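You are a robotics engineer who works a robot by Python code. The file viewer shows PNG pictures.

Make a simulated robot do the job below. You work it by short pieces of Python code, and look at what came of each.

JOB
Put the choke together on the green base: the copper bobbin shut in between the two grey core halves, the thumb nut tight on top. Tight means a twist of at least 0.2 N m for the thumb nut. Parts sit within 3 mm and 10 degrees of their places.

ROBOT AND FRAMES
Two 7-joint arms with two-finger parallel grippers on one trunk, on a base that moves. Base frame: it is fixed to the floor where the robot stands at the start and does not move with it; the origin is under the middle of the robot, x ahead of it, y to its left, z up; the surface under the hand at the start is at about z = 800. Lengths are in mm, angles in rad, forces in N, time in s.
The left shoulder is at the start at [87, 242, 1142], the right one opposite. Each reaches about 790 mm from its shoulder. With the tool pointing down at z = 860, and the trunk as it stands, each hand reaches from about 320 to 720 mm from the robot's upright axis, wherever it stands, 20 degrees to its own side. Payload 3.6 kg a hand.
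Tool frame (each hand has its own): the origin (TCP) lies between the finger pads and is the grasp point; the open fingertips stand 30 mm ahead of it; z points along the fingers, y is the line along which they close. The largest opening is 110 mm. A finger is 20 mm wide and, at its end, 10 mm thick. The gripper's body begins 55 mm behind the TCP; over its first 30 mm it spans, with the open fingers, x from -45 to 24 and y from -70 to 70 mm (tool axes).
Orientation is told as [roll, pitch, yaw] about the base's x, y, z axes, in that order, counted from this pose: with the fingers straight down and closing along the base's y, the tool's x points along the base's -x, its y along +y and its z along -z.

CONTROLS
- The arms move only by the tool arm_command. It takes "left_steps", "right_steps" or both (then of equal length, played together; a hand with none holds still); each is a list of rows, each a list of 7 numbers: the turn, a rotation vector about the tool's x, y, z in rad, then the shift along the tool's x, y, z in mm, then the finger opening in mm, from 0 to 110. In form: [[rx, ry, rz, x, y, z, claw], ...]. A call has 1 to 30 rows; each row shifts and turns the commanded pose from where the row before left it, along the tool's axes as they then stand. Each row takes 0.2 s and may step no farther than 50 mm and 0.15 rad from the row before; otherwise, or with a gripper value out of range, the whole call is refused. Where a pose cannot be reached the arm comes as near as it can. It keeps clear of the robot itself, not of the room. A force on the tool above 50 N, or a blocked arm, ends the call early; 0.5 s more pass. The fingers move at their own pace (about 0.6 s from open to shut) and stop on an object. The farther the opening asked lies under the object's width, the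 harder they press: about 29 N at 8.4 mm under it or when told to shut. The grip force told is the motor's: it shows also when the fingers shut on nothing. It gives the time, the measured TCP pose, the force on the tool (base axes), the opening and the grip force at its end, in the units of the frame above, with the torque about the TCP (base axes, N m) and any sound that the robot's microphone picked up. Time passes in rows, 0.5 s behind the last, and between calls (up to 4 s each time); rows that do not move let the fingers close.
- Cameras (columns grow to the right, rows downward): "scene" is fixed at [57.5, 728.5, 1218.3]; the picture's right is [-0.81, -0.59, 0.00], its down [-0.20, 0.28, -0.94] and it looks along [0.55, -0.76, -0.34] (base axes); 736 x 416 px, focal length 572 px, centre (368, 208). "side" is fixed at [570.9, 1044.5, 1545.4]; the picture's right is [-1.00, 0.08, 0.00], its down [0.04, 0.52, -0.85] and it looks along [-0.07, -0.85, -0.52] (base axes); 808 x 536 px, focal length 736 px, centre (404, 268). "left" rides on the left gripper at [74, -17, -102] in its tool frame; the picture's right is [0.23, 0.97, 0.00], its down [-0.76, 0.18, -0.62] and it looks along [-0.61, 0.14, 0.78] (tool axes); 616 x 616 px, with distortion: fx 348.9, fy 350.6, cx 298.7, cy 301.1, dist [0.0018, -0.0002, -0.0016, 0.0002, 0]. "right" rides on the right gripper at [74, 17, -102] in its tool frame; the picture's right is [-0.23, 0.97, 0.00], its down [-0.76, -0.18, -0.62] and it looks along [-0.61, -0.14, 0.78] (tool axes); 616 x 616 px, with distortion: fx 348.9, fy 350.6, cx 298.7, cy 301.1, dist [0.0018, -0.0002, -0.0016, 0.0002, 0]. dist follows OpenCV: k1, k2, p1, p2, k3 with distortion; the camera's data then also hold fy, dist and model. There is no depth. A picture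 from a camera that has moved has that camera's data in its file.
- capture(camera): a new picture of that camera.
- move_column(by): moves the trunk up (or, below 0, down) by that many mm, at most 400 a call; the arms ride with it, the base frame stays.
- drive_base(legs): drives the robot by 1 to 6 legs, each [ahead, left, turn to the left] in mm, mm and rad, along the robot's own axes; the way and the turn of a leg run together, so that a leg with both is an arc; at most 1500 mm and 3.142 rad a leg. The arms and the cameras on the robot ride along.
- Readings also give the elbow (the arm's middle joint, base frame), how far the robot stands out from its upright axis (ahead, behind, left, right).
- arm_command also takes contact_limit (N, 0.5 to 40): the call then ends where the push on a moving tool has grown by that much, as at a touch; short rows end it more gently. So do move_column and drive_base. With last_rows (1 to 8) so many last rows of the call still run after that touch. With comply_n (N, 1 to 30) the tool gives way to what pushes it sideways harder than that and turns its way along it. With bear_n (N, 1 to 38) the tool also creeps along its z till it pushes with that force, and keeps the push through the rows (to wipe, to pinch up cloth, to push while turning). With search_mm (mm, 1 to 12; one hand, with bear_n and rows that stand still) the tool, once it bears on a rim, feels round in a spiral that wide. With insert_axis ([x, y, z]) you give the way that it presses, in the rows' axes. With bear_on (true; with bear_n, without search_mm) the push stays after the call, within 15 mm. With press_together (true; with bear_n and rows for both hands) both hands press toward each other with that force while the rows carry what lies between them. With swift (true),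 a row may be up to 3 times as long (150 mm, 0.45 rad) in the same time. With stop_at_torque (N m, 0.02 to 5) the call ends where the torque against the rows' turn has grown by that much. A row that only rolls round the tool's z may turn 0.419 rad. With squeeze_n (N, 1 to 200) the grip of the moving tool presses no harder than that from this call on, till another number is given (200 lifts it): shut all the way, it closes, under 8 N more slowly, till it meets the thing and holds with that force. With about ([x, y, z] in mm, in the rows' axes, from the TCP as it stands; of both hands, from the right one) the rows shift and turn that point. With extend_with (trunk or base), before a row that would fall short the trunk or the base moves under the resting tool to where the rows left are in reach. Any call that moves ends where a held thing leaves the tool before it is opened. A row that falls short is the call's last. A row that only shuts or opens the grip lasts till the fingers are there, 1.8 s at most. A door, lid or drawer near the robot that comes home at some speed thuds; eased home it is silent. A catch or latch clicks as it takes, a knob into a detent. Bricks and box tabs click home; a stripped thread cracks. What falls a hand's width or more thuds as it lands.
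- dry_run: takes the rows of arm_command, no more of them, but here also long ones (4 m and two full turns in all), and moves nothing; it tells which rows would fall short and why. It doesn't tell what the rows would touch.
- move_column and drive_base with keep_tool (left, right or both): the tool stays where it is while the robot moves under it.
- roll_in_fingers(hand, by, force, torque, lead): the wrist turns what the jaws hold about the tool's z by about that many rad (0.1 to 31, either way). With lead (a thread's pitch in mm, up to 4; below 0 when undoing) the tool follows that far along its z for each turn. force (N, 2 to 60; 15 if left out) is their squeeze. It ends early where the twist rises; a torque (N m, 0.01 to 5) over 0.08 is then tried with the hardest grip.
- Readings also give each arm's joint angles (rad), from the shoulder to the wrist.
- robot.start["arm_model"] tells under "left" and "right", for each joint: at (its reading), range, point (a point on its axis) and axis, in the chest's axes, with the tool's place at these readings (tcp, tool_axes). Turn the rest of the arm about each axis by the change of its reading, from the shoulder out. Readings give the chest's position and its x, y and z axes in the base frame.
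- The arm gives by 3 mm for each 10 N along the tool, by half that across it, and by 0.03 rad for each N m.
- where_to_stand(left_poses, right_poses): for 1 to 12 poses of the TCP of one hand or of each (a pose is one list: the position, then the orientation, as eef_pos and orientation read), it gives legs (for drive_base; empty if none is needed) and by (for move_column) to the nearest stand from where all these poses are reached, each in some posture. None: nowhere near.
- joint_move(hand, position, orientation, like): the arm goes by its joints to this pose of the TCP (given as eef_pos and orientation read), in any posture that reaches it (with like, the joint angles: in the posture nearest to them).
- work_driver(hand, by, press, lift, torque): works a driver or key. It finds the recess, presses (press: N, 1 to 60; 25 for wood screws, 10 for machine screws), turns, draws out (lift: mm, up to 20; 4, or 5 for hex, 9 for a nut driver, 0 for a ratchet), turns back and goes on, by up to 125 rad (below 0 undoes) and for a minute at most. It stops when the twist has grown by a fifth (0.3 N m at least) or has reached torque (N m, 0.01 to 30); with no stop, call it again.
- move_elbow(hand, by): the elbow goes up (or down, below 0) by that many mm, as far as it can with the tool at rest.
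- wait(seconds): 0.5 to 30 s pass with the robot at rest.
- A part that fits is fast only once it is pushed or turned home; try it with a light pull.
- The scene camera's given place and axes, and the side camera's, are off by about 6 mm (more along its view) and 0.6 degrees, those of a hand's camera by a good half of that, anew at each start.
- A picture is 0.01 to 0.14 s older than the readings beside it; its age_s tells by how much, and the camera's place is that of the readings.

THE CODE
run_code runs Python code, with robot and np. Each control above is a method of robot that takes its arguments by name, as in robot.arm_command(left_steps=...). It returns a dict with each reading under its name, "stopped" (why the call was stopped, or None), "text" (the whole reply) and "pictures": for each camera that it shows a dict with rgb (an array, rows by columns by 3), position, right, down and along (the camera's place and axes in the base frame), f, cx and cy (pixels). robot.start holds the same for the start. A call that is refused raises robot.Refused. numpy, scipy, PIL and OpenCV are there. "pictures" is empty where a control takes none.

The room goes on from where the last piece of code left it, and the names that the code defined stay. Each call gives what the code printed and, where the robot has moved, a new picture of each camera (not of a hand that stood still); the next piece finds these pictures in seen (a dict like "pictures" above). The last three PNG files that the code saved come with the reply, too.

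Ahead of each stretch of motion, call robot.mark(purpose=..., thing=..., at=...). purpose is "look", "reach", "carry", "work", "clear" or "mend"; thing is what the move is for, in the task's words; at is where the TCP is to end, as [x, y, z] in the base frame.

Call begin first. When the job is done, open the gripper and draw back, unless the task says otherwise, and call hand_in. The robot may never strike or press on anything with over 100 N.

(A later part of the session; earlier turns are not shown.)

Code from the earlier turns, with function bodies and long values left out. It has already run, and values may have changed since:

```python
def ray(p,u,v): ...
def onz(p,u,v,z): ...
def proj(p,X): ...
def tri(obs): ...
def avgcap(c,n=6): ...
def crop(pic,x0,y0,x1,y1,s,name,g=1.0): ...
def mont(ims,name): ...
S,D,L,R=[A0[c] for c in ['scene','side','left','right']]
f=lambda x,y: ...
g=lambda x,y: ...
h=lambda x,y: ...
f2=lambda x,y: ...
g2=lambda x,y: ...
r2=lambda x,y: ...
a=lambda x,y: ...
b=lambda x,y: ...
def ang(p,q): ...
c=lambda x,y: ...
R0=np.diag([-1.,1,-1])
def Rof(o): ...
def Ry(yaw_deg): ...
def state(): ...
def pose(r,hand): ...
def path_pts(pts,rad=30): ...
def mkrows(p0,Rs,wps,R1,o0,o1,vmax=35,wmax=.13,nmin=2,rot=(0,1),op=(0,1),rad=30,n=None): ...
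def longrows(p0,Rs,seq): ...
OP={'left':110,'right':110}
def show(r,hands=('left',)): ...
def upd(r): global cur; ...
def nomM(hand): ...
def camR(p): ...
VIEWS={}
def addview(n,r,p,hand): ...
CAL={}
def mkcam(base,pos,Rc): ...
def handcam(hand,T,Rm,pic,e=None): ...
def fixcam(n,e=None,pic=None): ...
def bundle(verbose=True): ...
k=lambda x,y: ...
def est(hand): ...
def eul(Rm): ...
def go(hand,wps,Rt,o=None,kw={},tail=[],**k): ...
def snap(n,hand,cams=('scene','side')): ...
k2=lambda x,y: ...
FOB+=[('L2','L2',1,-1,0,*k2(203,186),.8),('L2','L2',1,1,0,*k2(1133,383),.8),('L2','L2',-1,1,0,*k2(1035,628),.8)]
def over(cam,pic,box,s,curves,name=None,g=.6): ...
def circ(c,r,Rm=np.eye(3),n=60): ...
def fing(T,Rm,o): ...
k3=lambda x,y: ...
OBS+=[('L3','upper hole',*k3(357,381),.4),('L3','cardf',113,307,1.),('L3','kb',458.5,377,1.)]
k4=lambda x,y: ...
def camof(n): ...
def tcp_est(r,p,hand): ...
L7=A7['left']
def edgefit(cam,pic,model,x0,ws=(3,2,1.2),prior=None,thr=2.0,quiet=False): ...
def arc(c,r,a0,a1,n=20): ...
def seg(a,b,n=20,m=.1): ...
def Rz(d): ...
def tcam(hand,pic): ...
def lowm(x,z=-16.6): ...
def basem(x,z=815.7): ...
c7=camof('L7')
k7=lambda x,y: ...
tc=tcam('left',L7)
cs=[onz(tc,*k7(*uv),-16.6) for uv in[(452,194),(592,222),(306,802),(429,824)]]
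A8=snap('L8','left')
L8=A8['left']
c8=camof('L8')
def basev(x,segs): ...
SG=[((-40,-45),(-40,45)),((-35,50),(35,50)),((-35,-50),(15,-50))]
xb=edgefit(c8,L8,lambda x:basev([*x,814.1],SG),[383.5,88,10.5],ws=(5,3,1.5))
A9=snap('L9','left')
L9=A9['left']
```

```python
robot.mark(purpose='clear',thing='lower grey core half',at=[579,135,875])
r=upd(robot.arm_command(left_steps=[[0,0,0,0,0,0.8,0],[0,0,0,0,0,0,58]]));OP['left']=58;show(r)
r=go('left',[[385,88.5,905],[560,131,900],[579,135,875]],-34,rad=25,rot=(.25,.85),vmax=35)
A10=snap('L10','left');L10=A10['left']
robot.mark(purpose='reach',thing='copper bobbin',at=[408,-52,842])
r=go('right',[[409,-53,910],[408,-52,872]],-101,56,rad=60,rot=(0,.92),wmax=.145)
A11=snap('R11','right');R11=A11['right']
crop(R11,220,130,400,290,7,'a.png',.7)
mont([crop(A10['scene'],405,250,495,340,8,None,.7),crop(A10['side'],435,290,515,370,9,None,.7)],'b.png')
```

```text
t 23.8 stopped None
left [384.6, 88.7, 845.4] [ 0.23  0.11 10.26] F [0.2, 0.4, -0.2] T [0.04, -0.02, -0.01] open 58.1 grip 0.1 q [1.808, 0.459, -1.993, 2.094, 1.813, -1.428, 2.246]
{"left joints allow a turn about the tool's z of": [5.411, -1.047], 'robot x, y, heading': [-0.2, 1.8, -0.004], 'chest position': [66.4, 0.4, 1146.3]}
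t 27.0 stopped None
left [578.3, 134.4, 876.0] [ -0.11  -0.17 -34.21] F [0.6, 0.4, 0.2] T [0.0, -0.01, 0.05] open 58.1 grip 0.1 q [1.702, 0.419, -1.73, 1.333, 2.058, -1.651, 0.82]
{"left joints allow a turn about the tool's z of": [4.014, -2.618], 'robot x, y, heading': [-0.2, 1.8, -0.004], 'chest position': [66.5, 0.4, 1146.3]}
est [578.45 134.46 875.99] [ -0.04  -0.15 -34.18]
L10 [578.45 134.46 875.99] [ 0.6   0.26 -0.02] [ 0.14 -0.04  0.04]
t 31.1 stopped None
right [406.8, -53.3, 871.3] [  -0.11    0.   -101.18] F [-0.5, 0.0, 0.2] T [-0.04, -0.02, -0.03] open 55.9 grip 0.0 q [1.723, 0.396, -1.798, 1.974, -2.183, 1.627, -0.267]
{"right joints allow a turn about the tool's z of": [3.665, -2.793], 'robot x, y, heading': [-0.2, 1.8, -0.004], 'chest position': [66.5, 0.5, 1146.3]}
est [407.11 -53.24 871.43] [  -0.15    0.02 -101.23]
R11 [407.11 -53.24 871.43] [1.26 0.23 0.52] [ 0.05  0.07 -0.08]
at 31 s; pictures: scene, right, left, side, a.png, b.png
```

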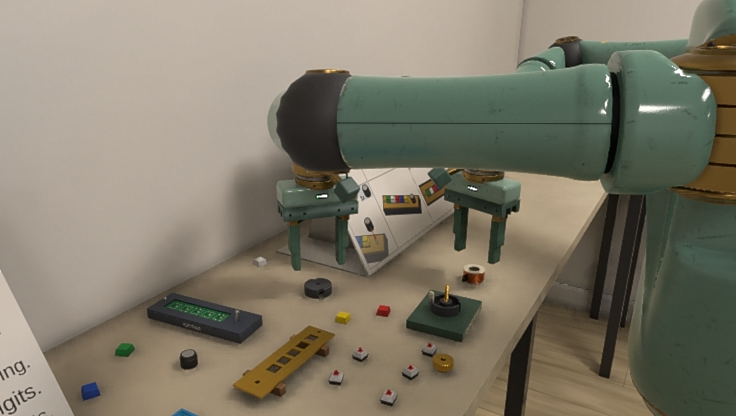

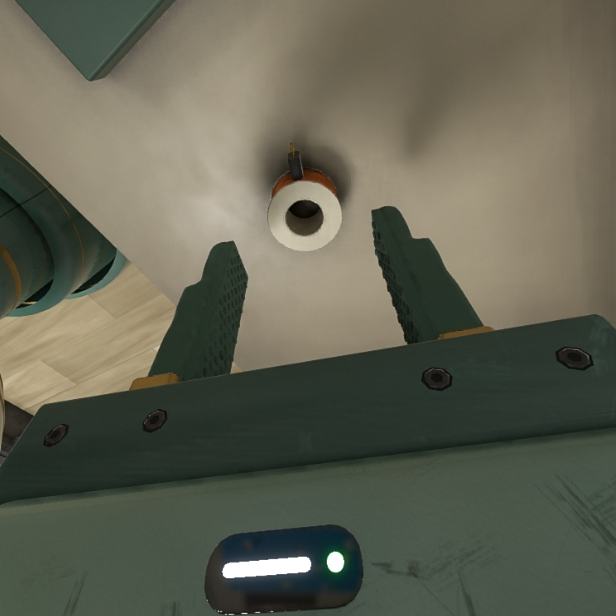

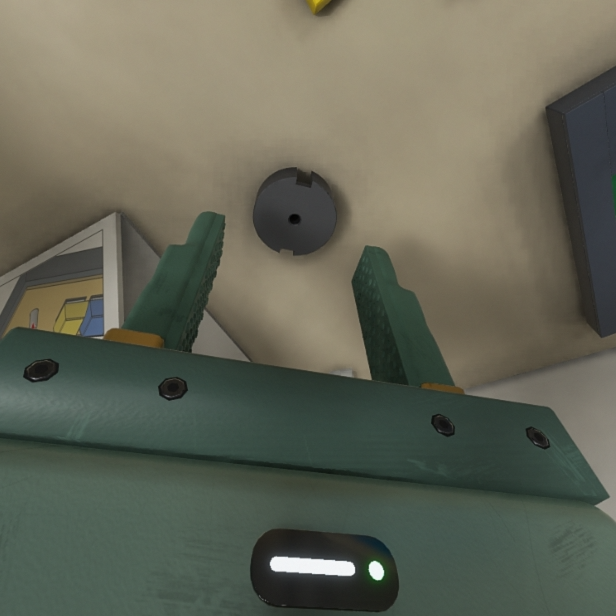

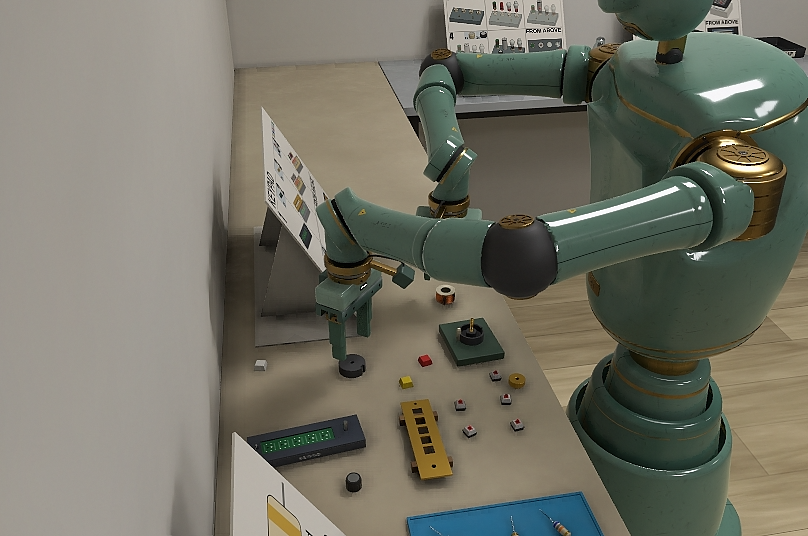

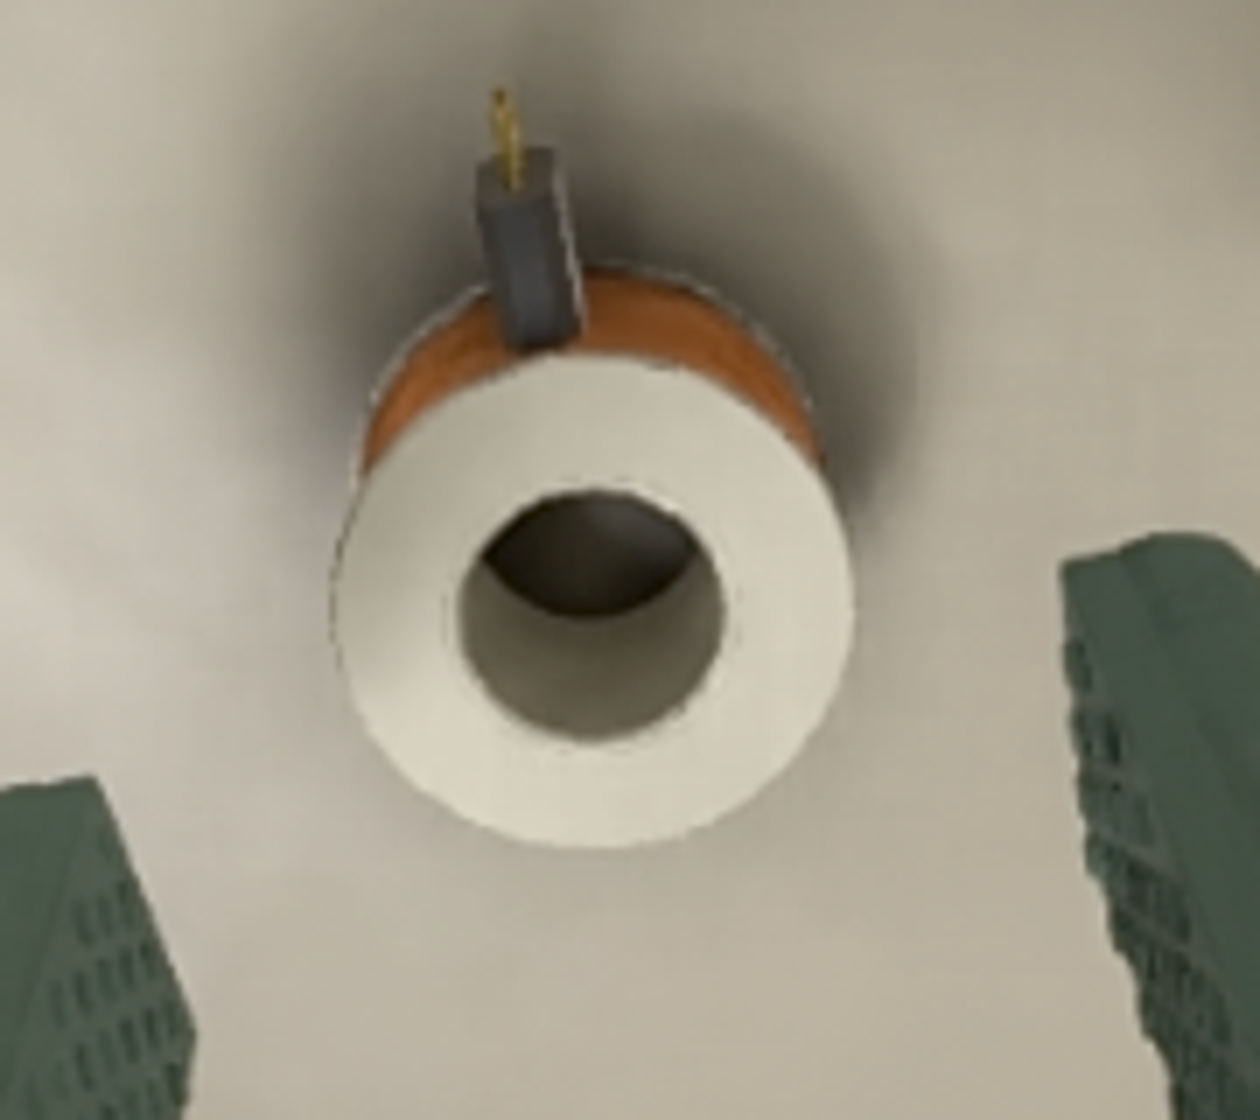

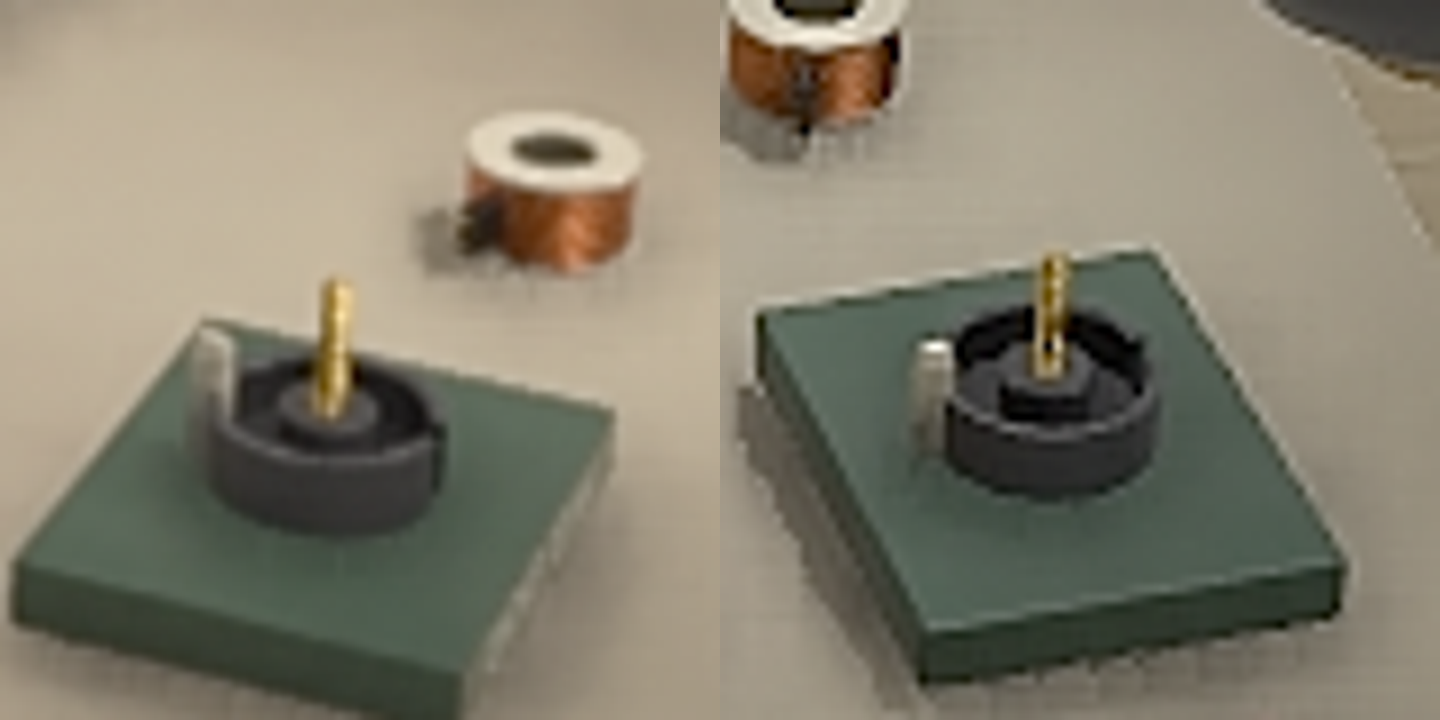

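```python
c11=camof('R11')
def bobm(x,z):
    cx,cy,ro,ri,hh=x
    return [arc([cx,cy,z],ro,0,355,60),arc([cx,cy,z],ri,0,355,40),arc([cx,cy,z-hh],ri,-101-40,-101+40,15)]
xo=edgefit(c11,R11,lambda x:bobm(x,820.2),[*onz(c11,304,217.5,820.2)[:2],17.6,9,19.5])
uv=proj(c11,[xo[0],xo[1],820.2])[0]
xo0=edgefit(camof('R0'),R,lambda x:bobm([*x,19.5],820.2)[:2],[408,-52,17.6,9],ws=(2,1.5));uv0=proj(camof('R0'),[xo0[0],xo0[1],820.2])[0];print(uv,uv0)
k11=lambda x,y:(220+x/7-.5,130+y/7-.5)
OBS=[o for o in OBS if o[:2]!=('R0','bob')]+[('R0','bob',*uv0,.3),('R11','bob',*uv,.3),('R11','base c4',90,81,1.5),('L7','stud top',312.6,147.6,.5),('L9','stud top',200+637/7-.5,180+862/7-.5,.5),('L7','nut',563.5,102.5,.7),('L8','nut',520.7,188.2,.7),('L9','nut',567.5,225,.7),('L10','upper hole',294,218.5,.6)]
FOB+=[('R11','R11',1,-1,0,*k11(93,775),.7),('R11','R11',-1,-1,0,*k11(198,1035),.8),('R11','R11',1,1,0,*k11(1060,565),.7)]
X,TP,C=bundle()
c11=camof('R11');zb=X['bob'][2]
xo=edgefit(c11,R11,lambda x:bobm(x,zb),xo)
for zt in(3,4,5):
    a_=onz(c11,*k11(516,198),zb-zt);b_=onz(c11,*k11(542,345),zb-zt);print(zt,ang(xo,a_),ang(xo,b_),np.linalg.norm(a_[:2]-xo[:2]),np.linalg.norm(b_[:2]-xo[:2]))
over(c11,R11,(220,130,400,290),7,[(c,'yellow') for c in bobm(xo,zb)],'a.png')
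crop(L8,0,70,100,190,9,'b.png',.7)
```

```text
edgefit [407.94 -50.73  17.45   8.95  19.19] rms 0.27 114 115
edgefit [408.04 -52.11  17.63   8.93] rms 0.17 100 100
[304.06 217.94] [316.57  63.12]
cost 251.48751678729533 331 fp [-0.34  0.96 -0.13]
S [ 2.7   1.62 -0.1 ] [ 0.39  0.27 -0.83] sd [1.42 1.43 1.54] [0.11 0.1  0.09]
D [-1.35  1.   -1.47] [-0.21 -0.09 -0.09] sd [2.35 2.23 2.19] [0.12 0.12 0.1 ]
left [1.6  1.81 0.76] [-0.13  0.24  0.05] sd [0.43 0.36 0.79] [0.13 0.12 0.09]
right [-1.26 -3.68  0.74] [0.24 0.18 0.32] sd [0.48 0.45 0.82] [0.14 0.14 0.11]
base c1 [413.02 143.92 815.27] [0.41 0.47 0.94]
base c2 [335.95 130.37 815.28] [0.46 0.64 0.94]
base c3 [354.09  32.89 815.27] [0.46 0.63 0.94]
base c4 [431.27  46.88 815.28] [0.47 0.53 0.94]
bob [407.86 -51.58 819.03] [0.38 0.55 1.31]
cardf [737.58  65.07 801.33] [1.13 0.91 1.42]
cardff [ 587.68 -370.45  804.71] [2.06 3.27 2.75]
cardn [546.09  47.26 805.13] [0.71 0.69 1.44]
cardt [ 694.87   62.85 1064.28] [1.36 2.31 1.52]
kb [721.01 347.77 810.25] [2.01 2.41 2.42]
key top [404.73  92.47 839.37] [0.92 1.28 1.85]
lc0 [640.1  182.71 816.87] [1.45 0.49 3.61]
lc1 [640.29 190.17 815.95] [1.48 0.67 3.69]
lc2 [681.07 183.19 816.91] [1.67 0.42 2.41]
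lc3 [680.8  190.76 816.93] [1.69 0.52 2.44]
lc4 [639.78 182.43 803.89] [1.62 0.53 4.45]
lc5 [639.84 190.12 803.44] [1.67 0.75 4.6 ]
lower post [661.15 186.83 814.74] [0.59 0.33 0.94]
nut [329.09 192.61 813.7 ] [0.42 0.47 0.88]
stud bot [383.69  87.98 814.98] [0.46 0.33 1.62]
stud top [383.69  87.98 854.83] [0.45 0.32 1.02]
upper hole [578.85 134.81 814.74] [0.41 0.32 0.94]
L0 [-0.14 -0.08  0.13] [ 0.02  0.04 -0.02]
R0 [-0.3   0.16 -0.32] [0.03 0.02 0.06]
L1 [ 0.46  0.15 -0.2 ] [-0.01 -0.   -0.01]
L2 [-0.98 -0.21 -0.26] [0.   0.   0.01]
L3 [ 0.42 -0.07  0.55] [ 0.   -0.05  0.02]
L4 [ 0.  0. -0.] [0. 0. 0.]
L5 [ 0. -0. -0.] [-0.  0.  0.]
L6 [0. 0. 0.] [-0.  0. -0.]
L7 [0.44 0.02 0.11] [-0.   -0.    0.01]
L8 [0.1  0.09 0.07] [ 0.01 -0.   -0.01]
L9 [-0.51  0.06 -0.28] [-0.01 -0.    0.01]
L10 [-0.09  0.   -0.04] [0. 0. 0.]
R11 [ 0.16 -0.14  0.45] [-0.   -0.01 -0.04]
bad ('R11', 'base c4', 90, 81, 1.5) [ 102.28 -115.47]
edgefit [407.82 -51.17  17.61   9.03  19.35] rms 0.27 114 115
3 76.12148678407142 76.42780400021896 26.839943916537994 17.680505993091035
4 76.26062249295853 76.64888792775882 26.558306726966542 17.340949269002273
5 76.40273989647102 76.87879937494245 26.276829508696125 17.0016610473135
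at 31 s; pictures: a.png, b.png
```

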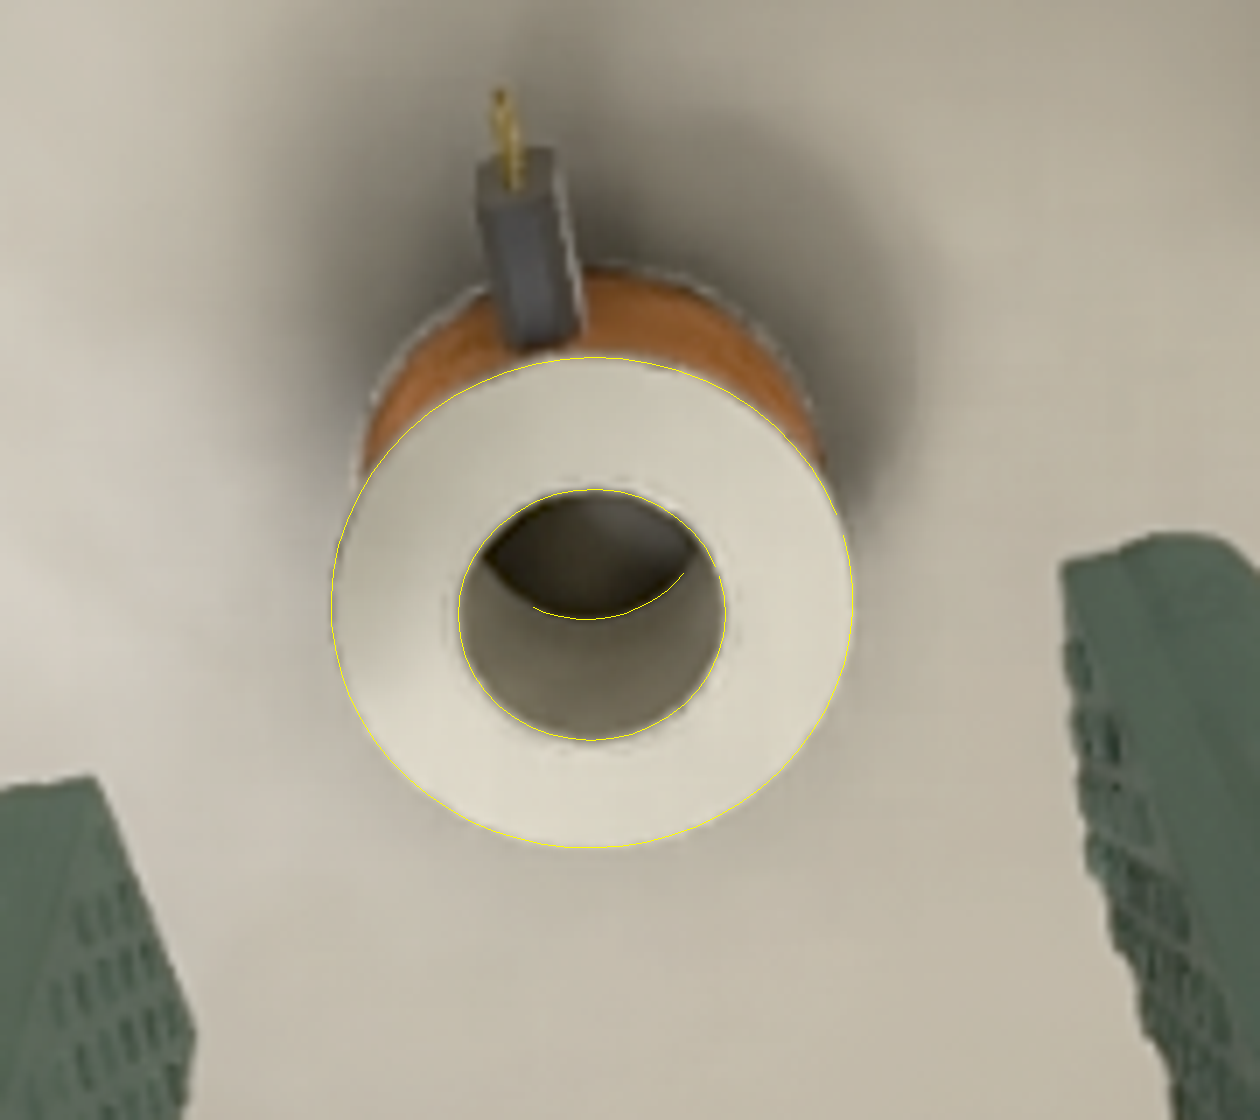

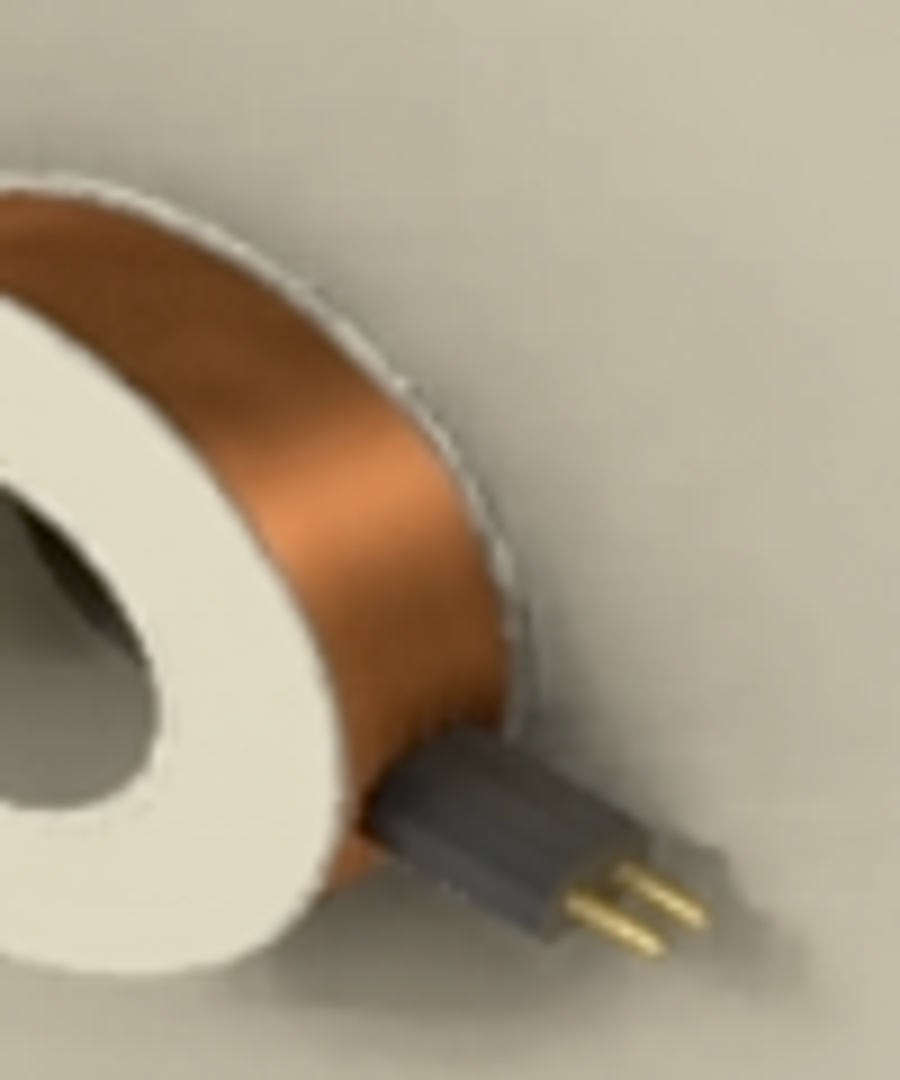

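```python
OBS=[o if o[:2]!=('R11','base c4') else ('R11','base c3',*o[2:]) for o in OBS]
X,TP,C=bundle(False);zb=X['bob'][2];c11=camof('R11');print(X['bob'],CAL['right'])
xo=edgefit(c11,R11,lambda x:bobm(x,zb),xo)
r=go('right',[[xo[0],xo[1],855],[xo[0],xo[1],841.3]],-103.3,48,vmax=12,rad=6)
A12=snap('R12','right',());R12=A12['right']
def inhand(pic,z,x0=[0,0,17.6,9]):
    return edgefit(tcam('right',pic),pic,lambda x:[arc([x[0],x[1],z],x[2],-60,60,25),arc([x[0],x[1],z],x[2],120,240,25),arc([x[0],x[1],z],x[3],0,355,40)],x0,ws=(5,3,1.5))
zi=zb-VIEWS['R12']['T'][2];xi=inhand(R12,zi);print(zi)
if np.hypot(*xi[:2])<1.5:
    r=upd(robot.arm_command(right_steps=[[0,0,0,0,0,0,0]]*2,squeeze_n=18));OP['right']=0;show(r,('right',))
A13=snap('R13','right');R13=A13['right'];xi=inhand(R13,zi)
crop(R13,220,150,400,310,7,'a.png',.7)
mont([crop(A13['scene'],440,230,510,300,10,None,.7),crop(A13['side'],410,250,480,320,10,None,.7)],'b.png')
```

```text
[407.79 -51.44 819.51] [-1.41 -3.76  0.94  0.    0.    0.01]
edgefit [407.88 -50.99  17.53   8.99  19.27] rms 0.27 114 115
t 32.3 stopped None
right [408.0, -51.2, 840.3] [   0.17    0.23 -103.08] F [-1.0, -0.1, 0.6] T [0.02, 0.04, 0.0] open 48.7 grip 0.1 q [1.66, 0.375, -1.829, 1.936, -2.241, 1.587, -0.213]
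{"right joints allow a turn about the tool's z of": [3.665, -2.967], 'robot x, y, heading': [-0.2, 1.8, -0.004], 'chest position': [66.4, 0.2, 1146.3]}
est [407.9  -50.95 840.22] [   0.17    0.14 -103.12]
R12 [407.9  -50.95 840.22] [-0.4   1.   -0.34] [-0.17  0.03 -0.1 ]
edgefit [ 1.3   0.17 17.53  8.99] rms 0.4 89 90
-20.709868123724846
t 33.4 stopped None
right [408.5, -50.2, 841.5] [   0.11    0.23 -103.08] F [0.7, 1.4, 1.8] T [0.01, -0.01, 0.03] open 34.0 grip 17.1 q [1.662, 0.375, -1.829, 1.934, -2.238, 1.585, -0.216]
{"right joints allow a turn about the tool's z of": [3.665, -2.967], 'robot x, y, heading': [-0.2, 1.8, -0.004], 'chest position': [66.4, 0.5, 1146.3]}
R13 [408.4  -49.76 841.35] [-0.4   1.77 -0.58] [-0.12 -0.09 -0.12]
edgefit [ 1.11  0.1  17.61  8.93] rms 0.4 89 90
at 33 s; pictures: scene, right, side, a.png, b.png
```

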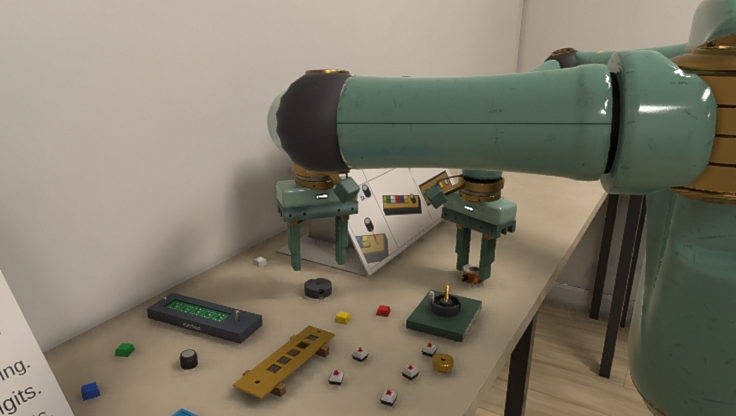

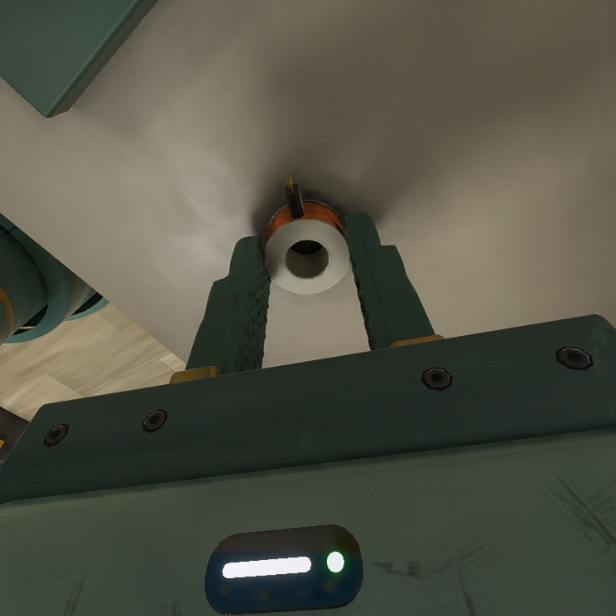

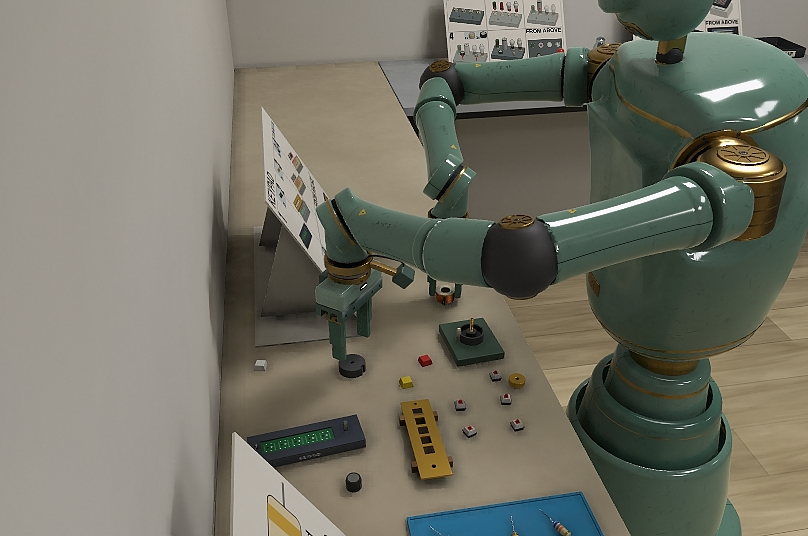

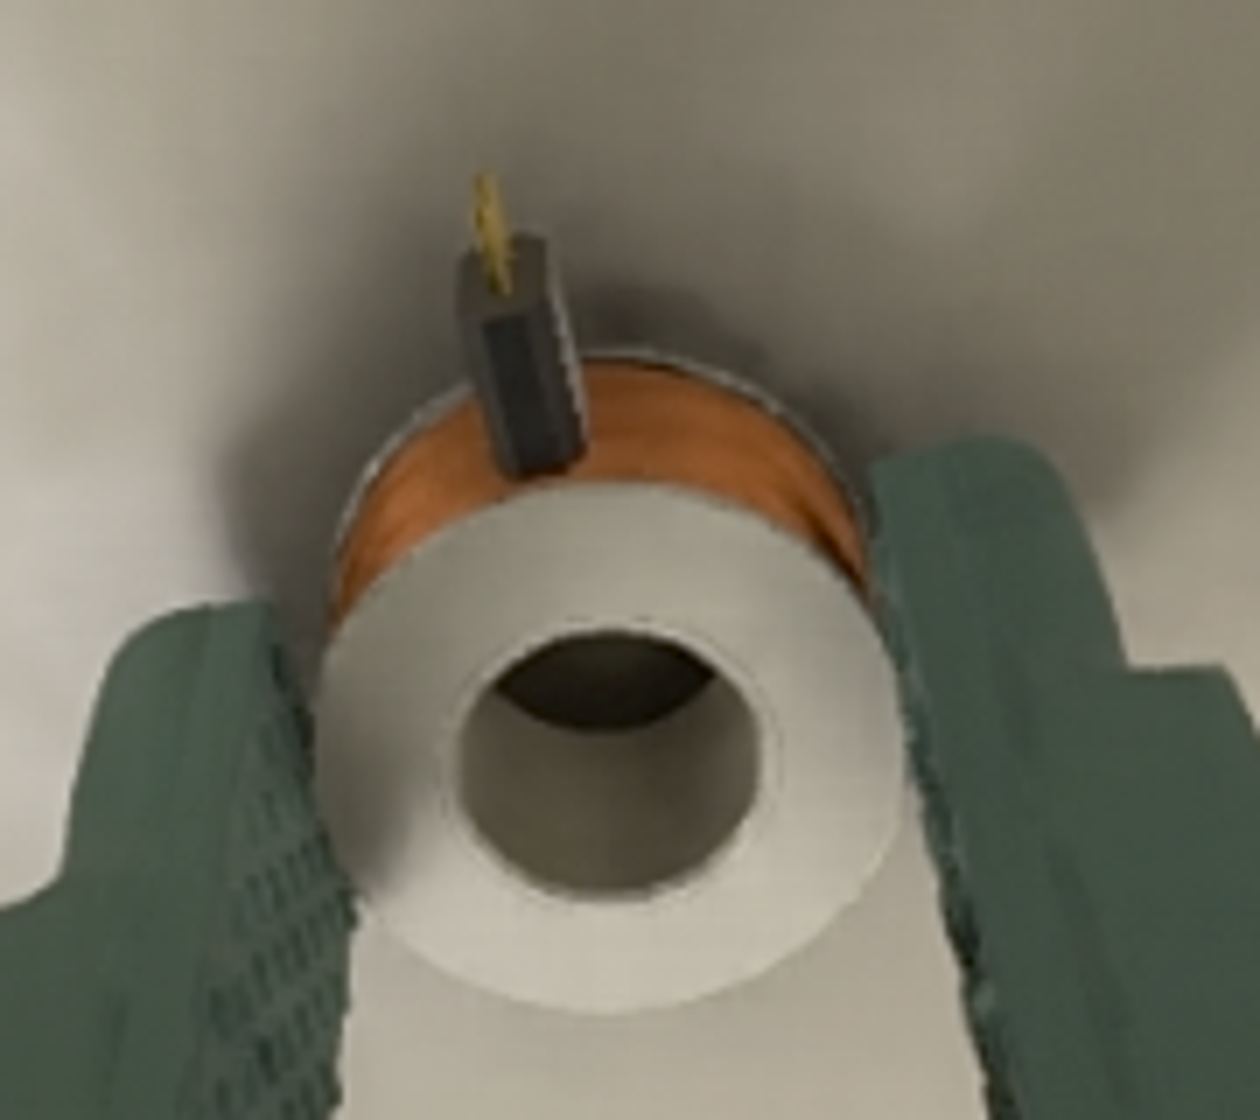

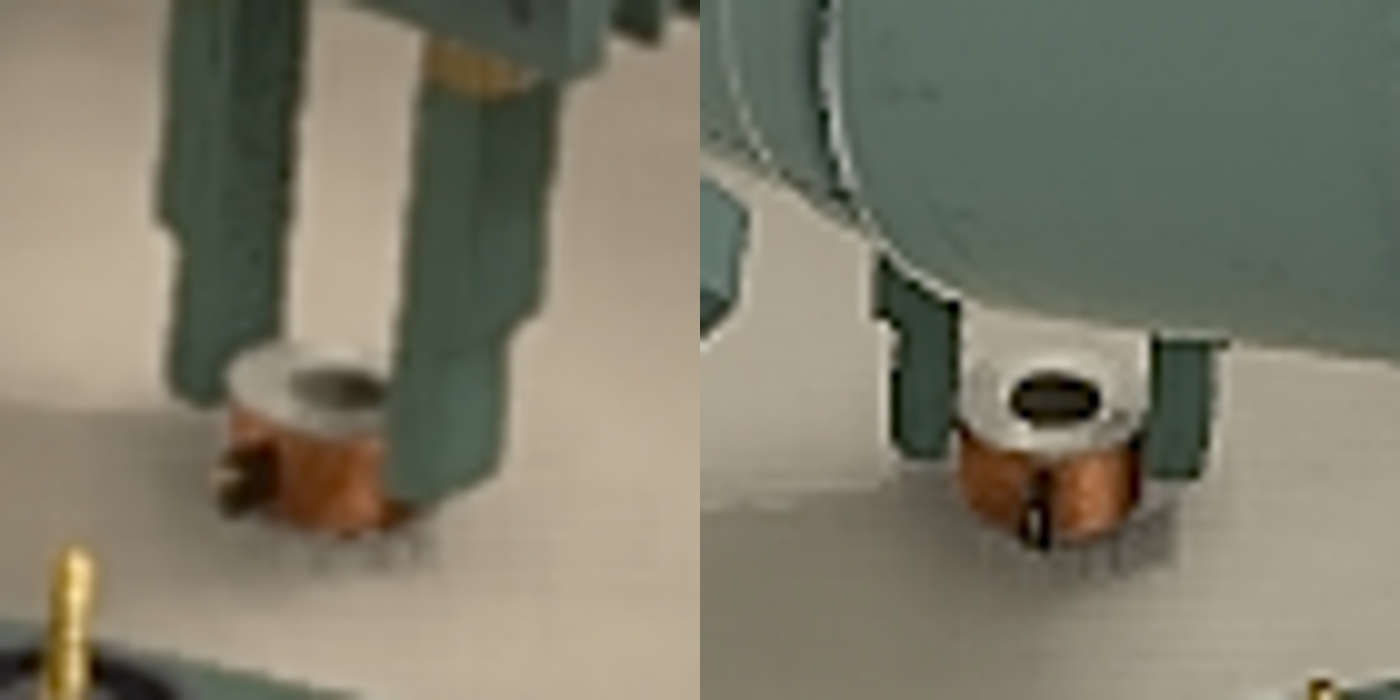

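```python
p0,Rs=est('right')
d=robot.dry_run(right_steps=longrows(p0,Rs,[([408,-51,870],-103),([393,52,904],10.5),([383,88,904],10.5),([383,88,859],10.5)]));print(d['text'])
if 'every row' in d['text']:
    robot.mark(purpose='carry',thing='copper bobbin',at=[383,88,860])
    r=go('right',[[408,-50.5,875],[400,5,900],[393,52,904]],10.5,rad=25,vmax=14,rot=(.1,1),wmax=.13)
    A14=snap('R14','right');R14=A14['right'];xi=inhand(R14,zi)
    crop(R14,220,80,480,320,5,'a.png',.6)
```

```text
every row is in reach
t 38.4 stopped None
right [391.4, 51.4, 904.1] [-0.52 -0.06 10.66] F [-0.2, 0.2, -0.6] T [-0.02, 0.03, 0.01] open 34.0 grip 17.0 q [1.918, 0.028, -1.881, 1.768, -1.895, 1.482, -2.058]
{"right joints allow a turn about the tool's z of": [5.585, -0.873], 'robot x, y, heading': [-0.2, 1.8, -0.004], 'chest position': [66.3, 0.5, 1146.9]}
est [391.44  51.53 903.77] [-0.44 -0.02 10.58]
R14 [391.44  51.53 903.77] [ 0.17  0.51 -1.33] [ 0.13  0.09 -0.15]
edgefit [ 0.94  0.12 17.6   8.91] rms 0.21 87 90
at 38 s; pictures: scene, right, side, a.png
```

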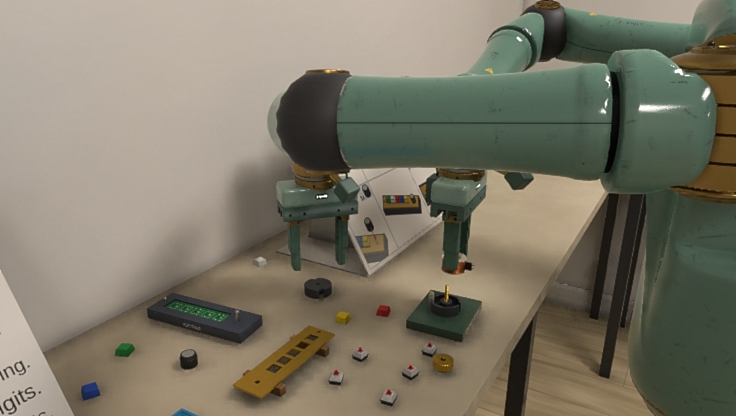

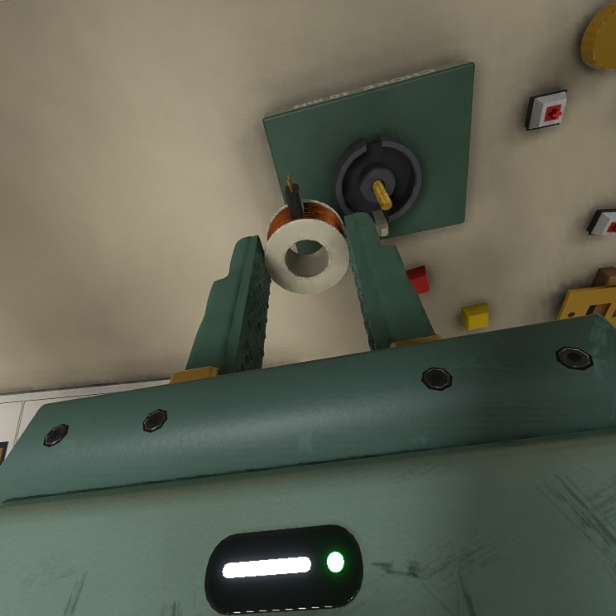

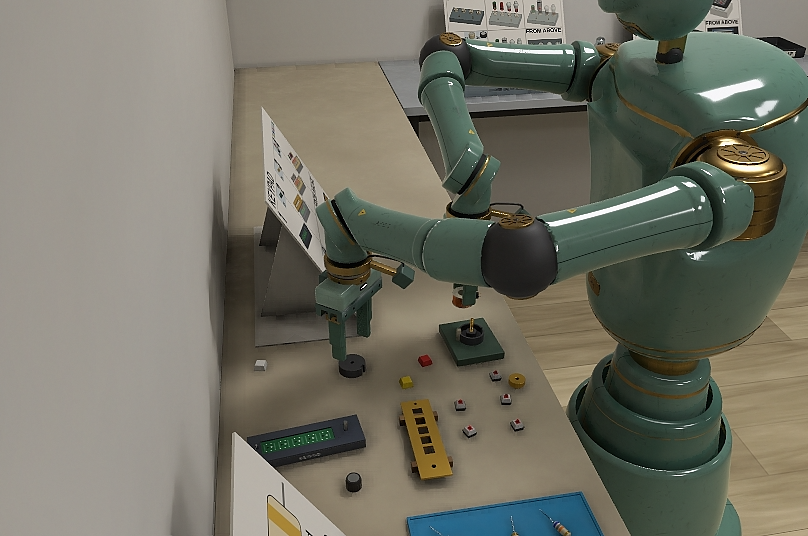

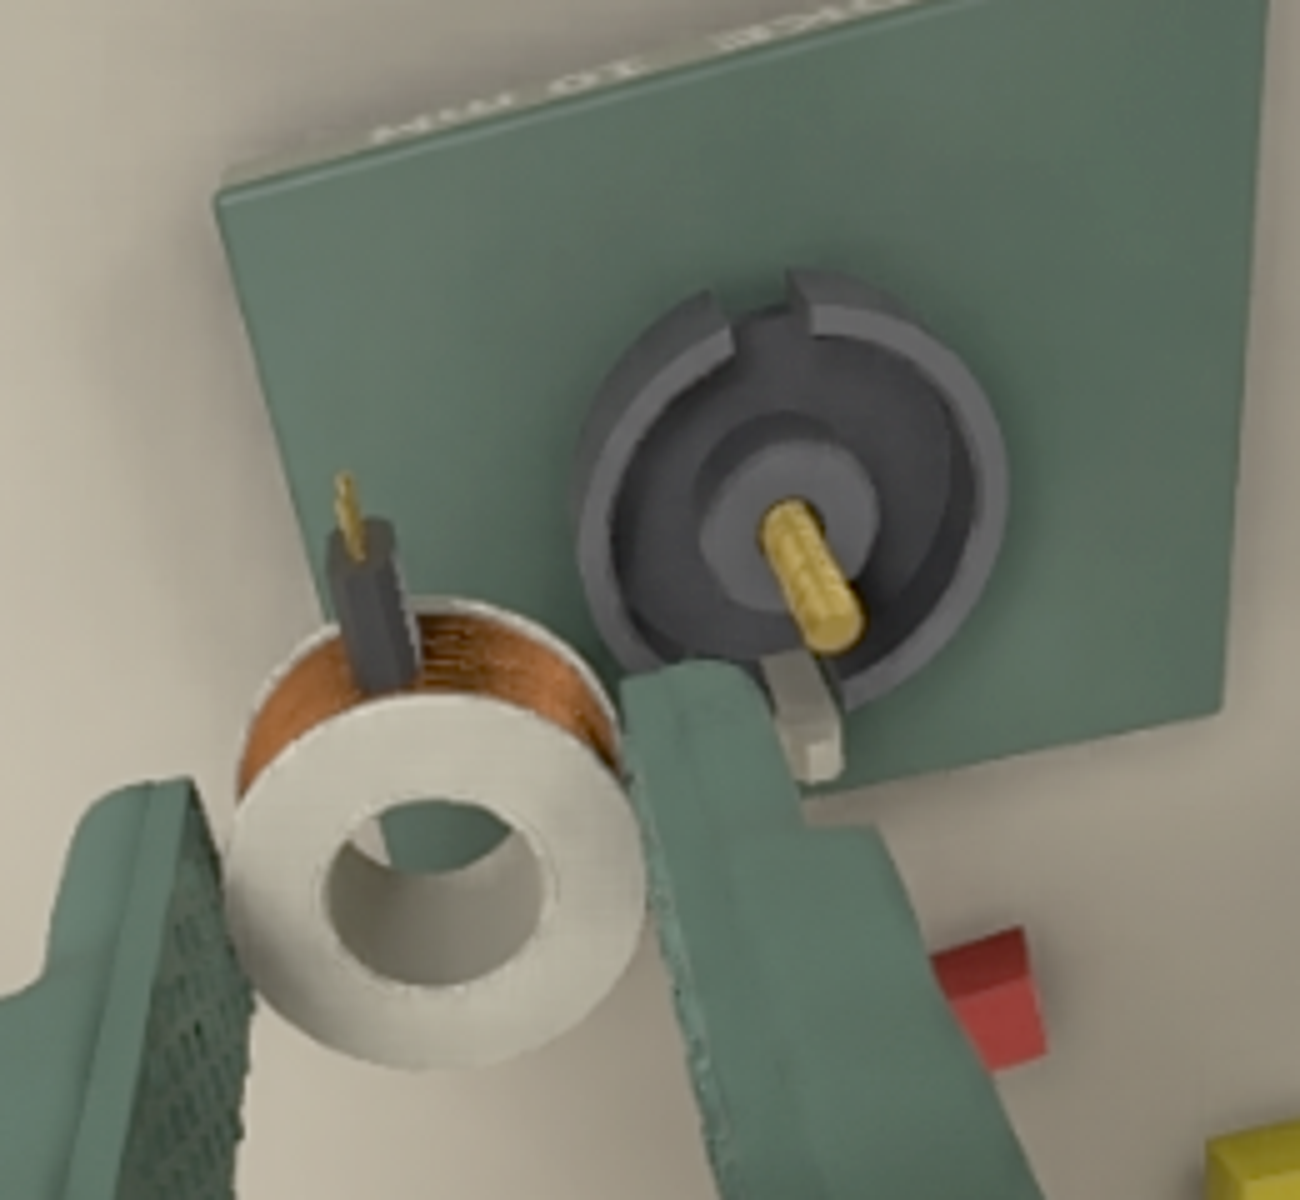

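```python
c14=camof('R14');k14=lambda x,y:(220+x/5-.5,80+y/5-.5)
def rimm(x,z=829.4):
    cx,cy,ro,ri=x
    return [arc([cx,cy,z],ri,30,170,30),arc([cx,cy,z],ri,210,310,25),arc([cx,cy,z],ro,30,100,20),arc([cx,cy,z],ro,-65,-35,10)]
xr=edgefit(c14,R14,rimm,[383.7,88.1,21.2,18.1],ws=(2.5,1.5))
cs=[onz(c14,*k14(*uv),829.4) for uv in[(727,327),(810,303),(734,354),(813,332)]];print('slot',ang(xr,np.mean(cs,0))+180)
print('stud',onz(c14,*k14(834,628),854.8))
SG2=[((-40,-45),(-40,45)),((-35,50),(35,50)),((-35,-50),(10,-50)),((40,10),(40,45))]
xb=edgefit(c14,R14,lambda x:basev(x,SG2),[383.7,88,10.5,814],ws=(3,1.5))
tc=tcam('right',R14)
xbot=edgefit(tc,R14,lambda x:[arc([x[0],x[1],zi-19.3],17.6,125,165,20),arc([x[0],x[1],zi-19.3],17.6,195,225,20),arc([x[0],x[1],zi-19.3],8.95,-40,10,15)],[1,0],ws=(2,1.5))
a_=onz(tc,*k14(361,570),zi-4);b_=onz(tc,*k14(387,690),zi-4);print('tail',ang(xi,a_),ang(xi,b_),np.linalg.norm(a_[:2]-xi[:2]))
over(c14,R14,(220,80,480,320),5,[(c,'yellow') for c in rimm(xr)+basev(xb,SG2)],'a.png')
```

```text
edgefit [383.48  89.04  21.75  18.44] rms 0.27 82 85
slot 11.06790915798996
stud [383.26  88.44 854.8 ]
edgefit [382.99  88.24  10.59 815.46] rms 0.25 99 100
edgefit [1.31 0.16] rms 0.29 38 55
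tail 179.39414431049394 -179.88691242979732 26.21729990923381
at 38 s; pictures: a.png
```

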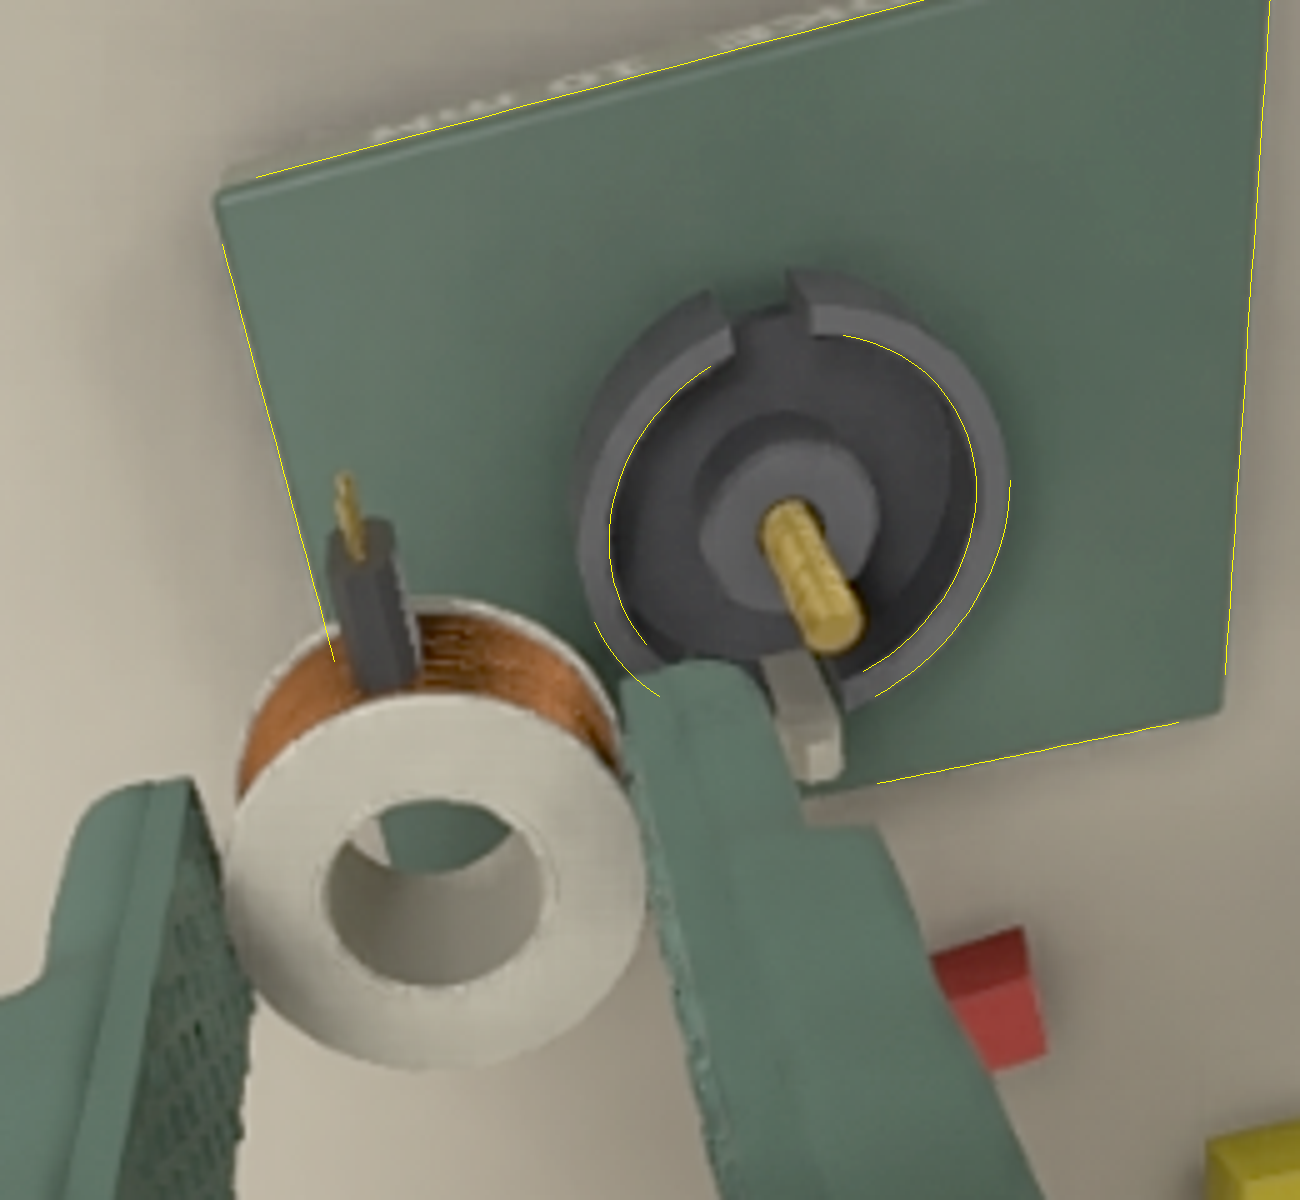

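```python
r=go('right',[[381.9,88.3,904],[381.9,88.3,881.5]],11.2,rad=6,vmax=12)
A15=snap('R15','right');R15=A15['right'];c15=camof('R15');xi=inhand(R15,zi)
SG3=[((-40,-45),(-40,45)),((-35,50),(25,50)),((-35,-50),(35,-50))]
xb=edgefit(c15,R15,lambda x:basev(x,SG3),[383.2,88.3,10.5,815],ws=(3,1.5))
v=VIEWS['R15'];print('bobbin bottom',v['T']+v['R']@R0@[1.15,.14,zi-19.3])
xr=edgefit(c15,R15,lambda x:[arc([x[0],x[1],831],18.25,110,165,20),arc([x[0],x[1],831],18.25,200,240,20)],[383,88.6],ws=(2,1.5))
crop(R15,220,130,400,310,7,'a.png',.6)
mont([crop(A15['scene'],405,240,495,330,8,None,.7),crop(A15['side'],435,280,515,360,9,None,.7)],'b.png')
```

```text
t 40.3 stopped None
right [383.6, 88.1, 880.8] [ 0.23  0.   11.06] F [0.8, 0.5, -0.9] T [0.02, 0.03, 0.0] open 34.0 grip 17.3 q [1.866, -0.091, -1.895, 1.662, -1.909, 1.456, -2.033]
{"right joints allow a turn about the tool's z of": [5.585, -0.873], 'robot x, y, heading': [-0.2, 1.8, -0.004], 'chest position': [66.3, 0.6, 1146.9]}
est [383.47  88.49 880.79] [ 0.2  -0.02 11.  ]
R15 [383.47  88.49 880.79] [-0.53  1.58 -0.04] [-0.06 -0.05 -0.12]
edgefit [ 0.97  0.15 17.61  8.92] rms 0.27 90 90
edgefit [383.85  87.74  10.58 813.24] rms 0.31 74 75
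bobbin bottom [384.55  88.99 840.78]
edgefit [383.1   88.15] rms 0.31 39 40
at 40 s; pictures: scene, right, side, a.png, b.png
```

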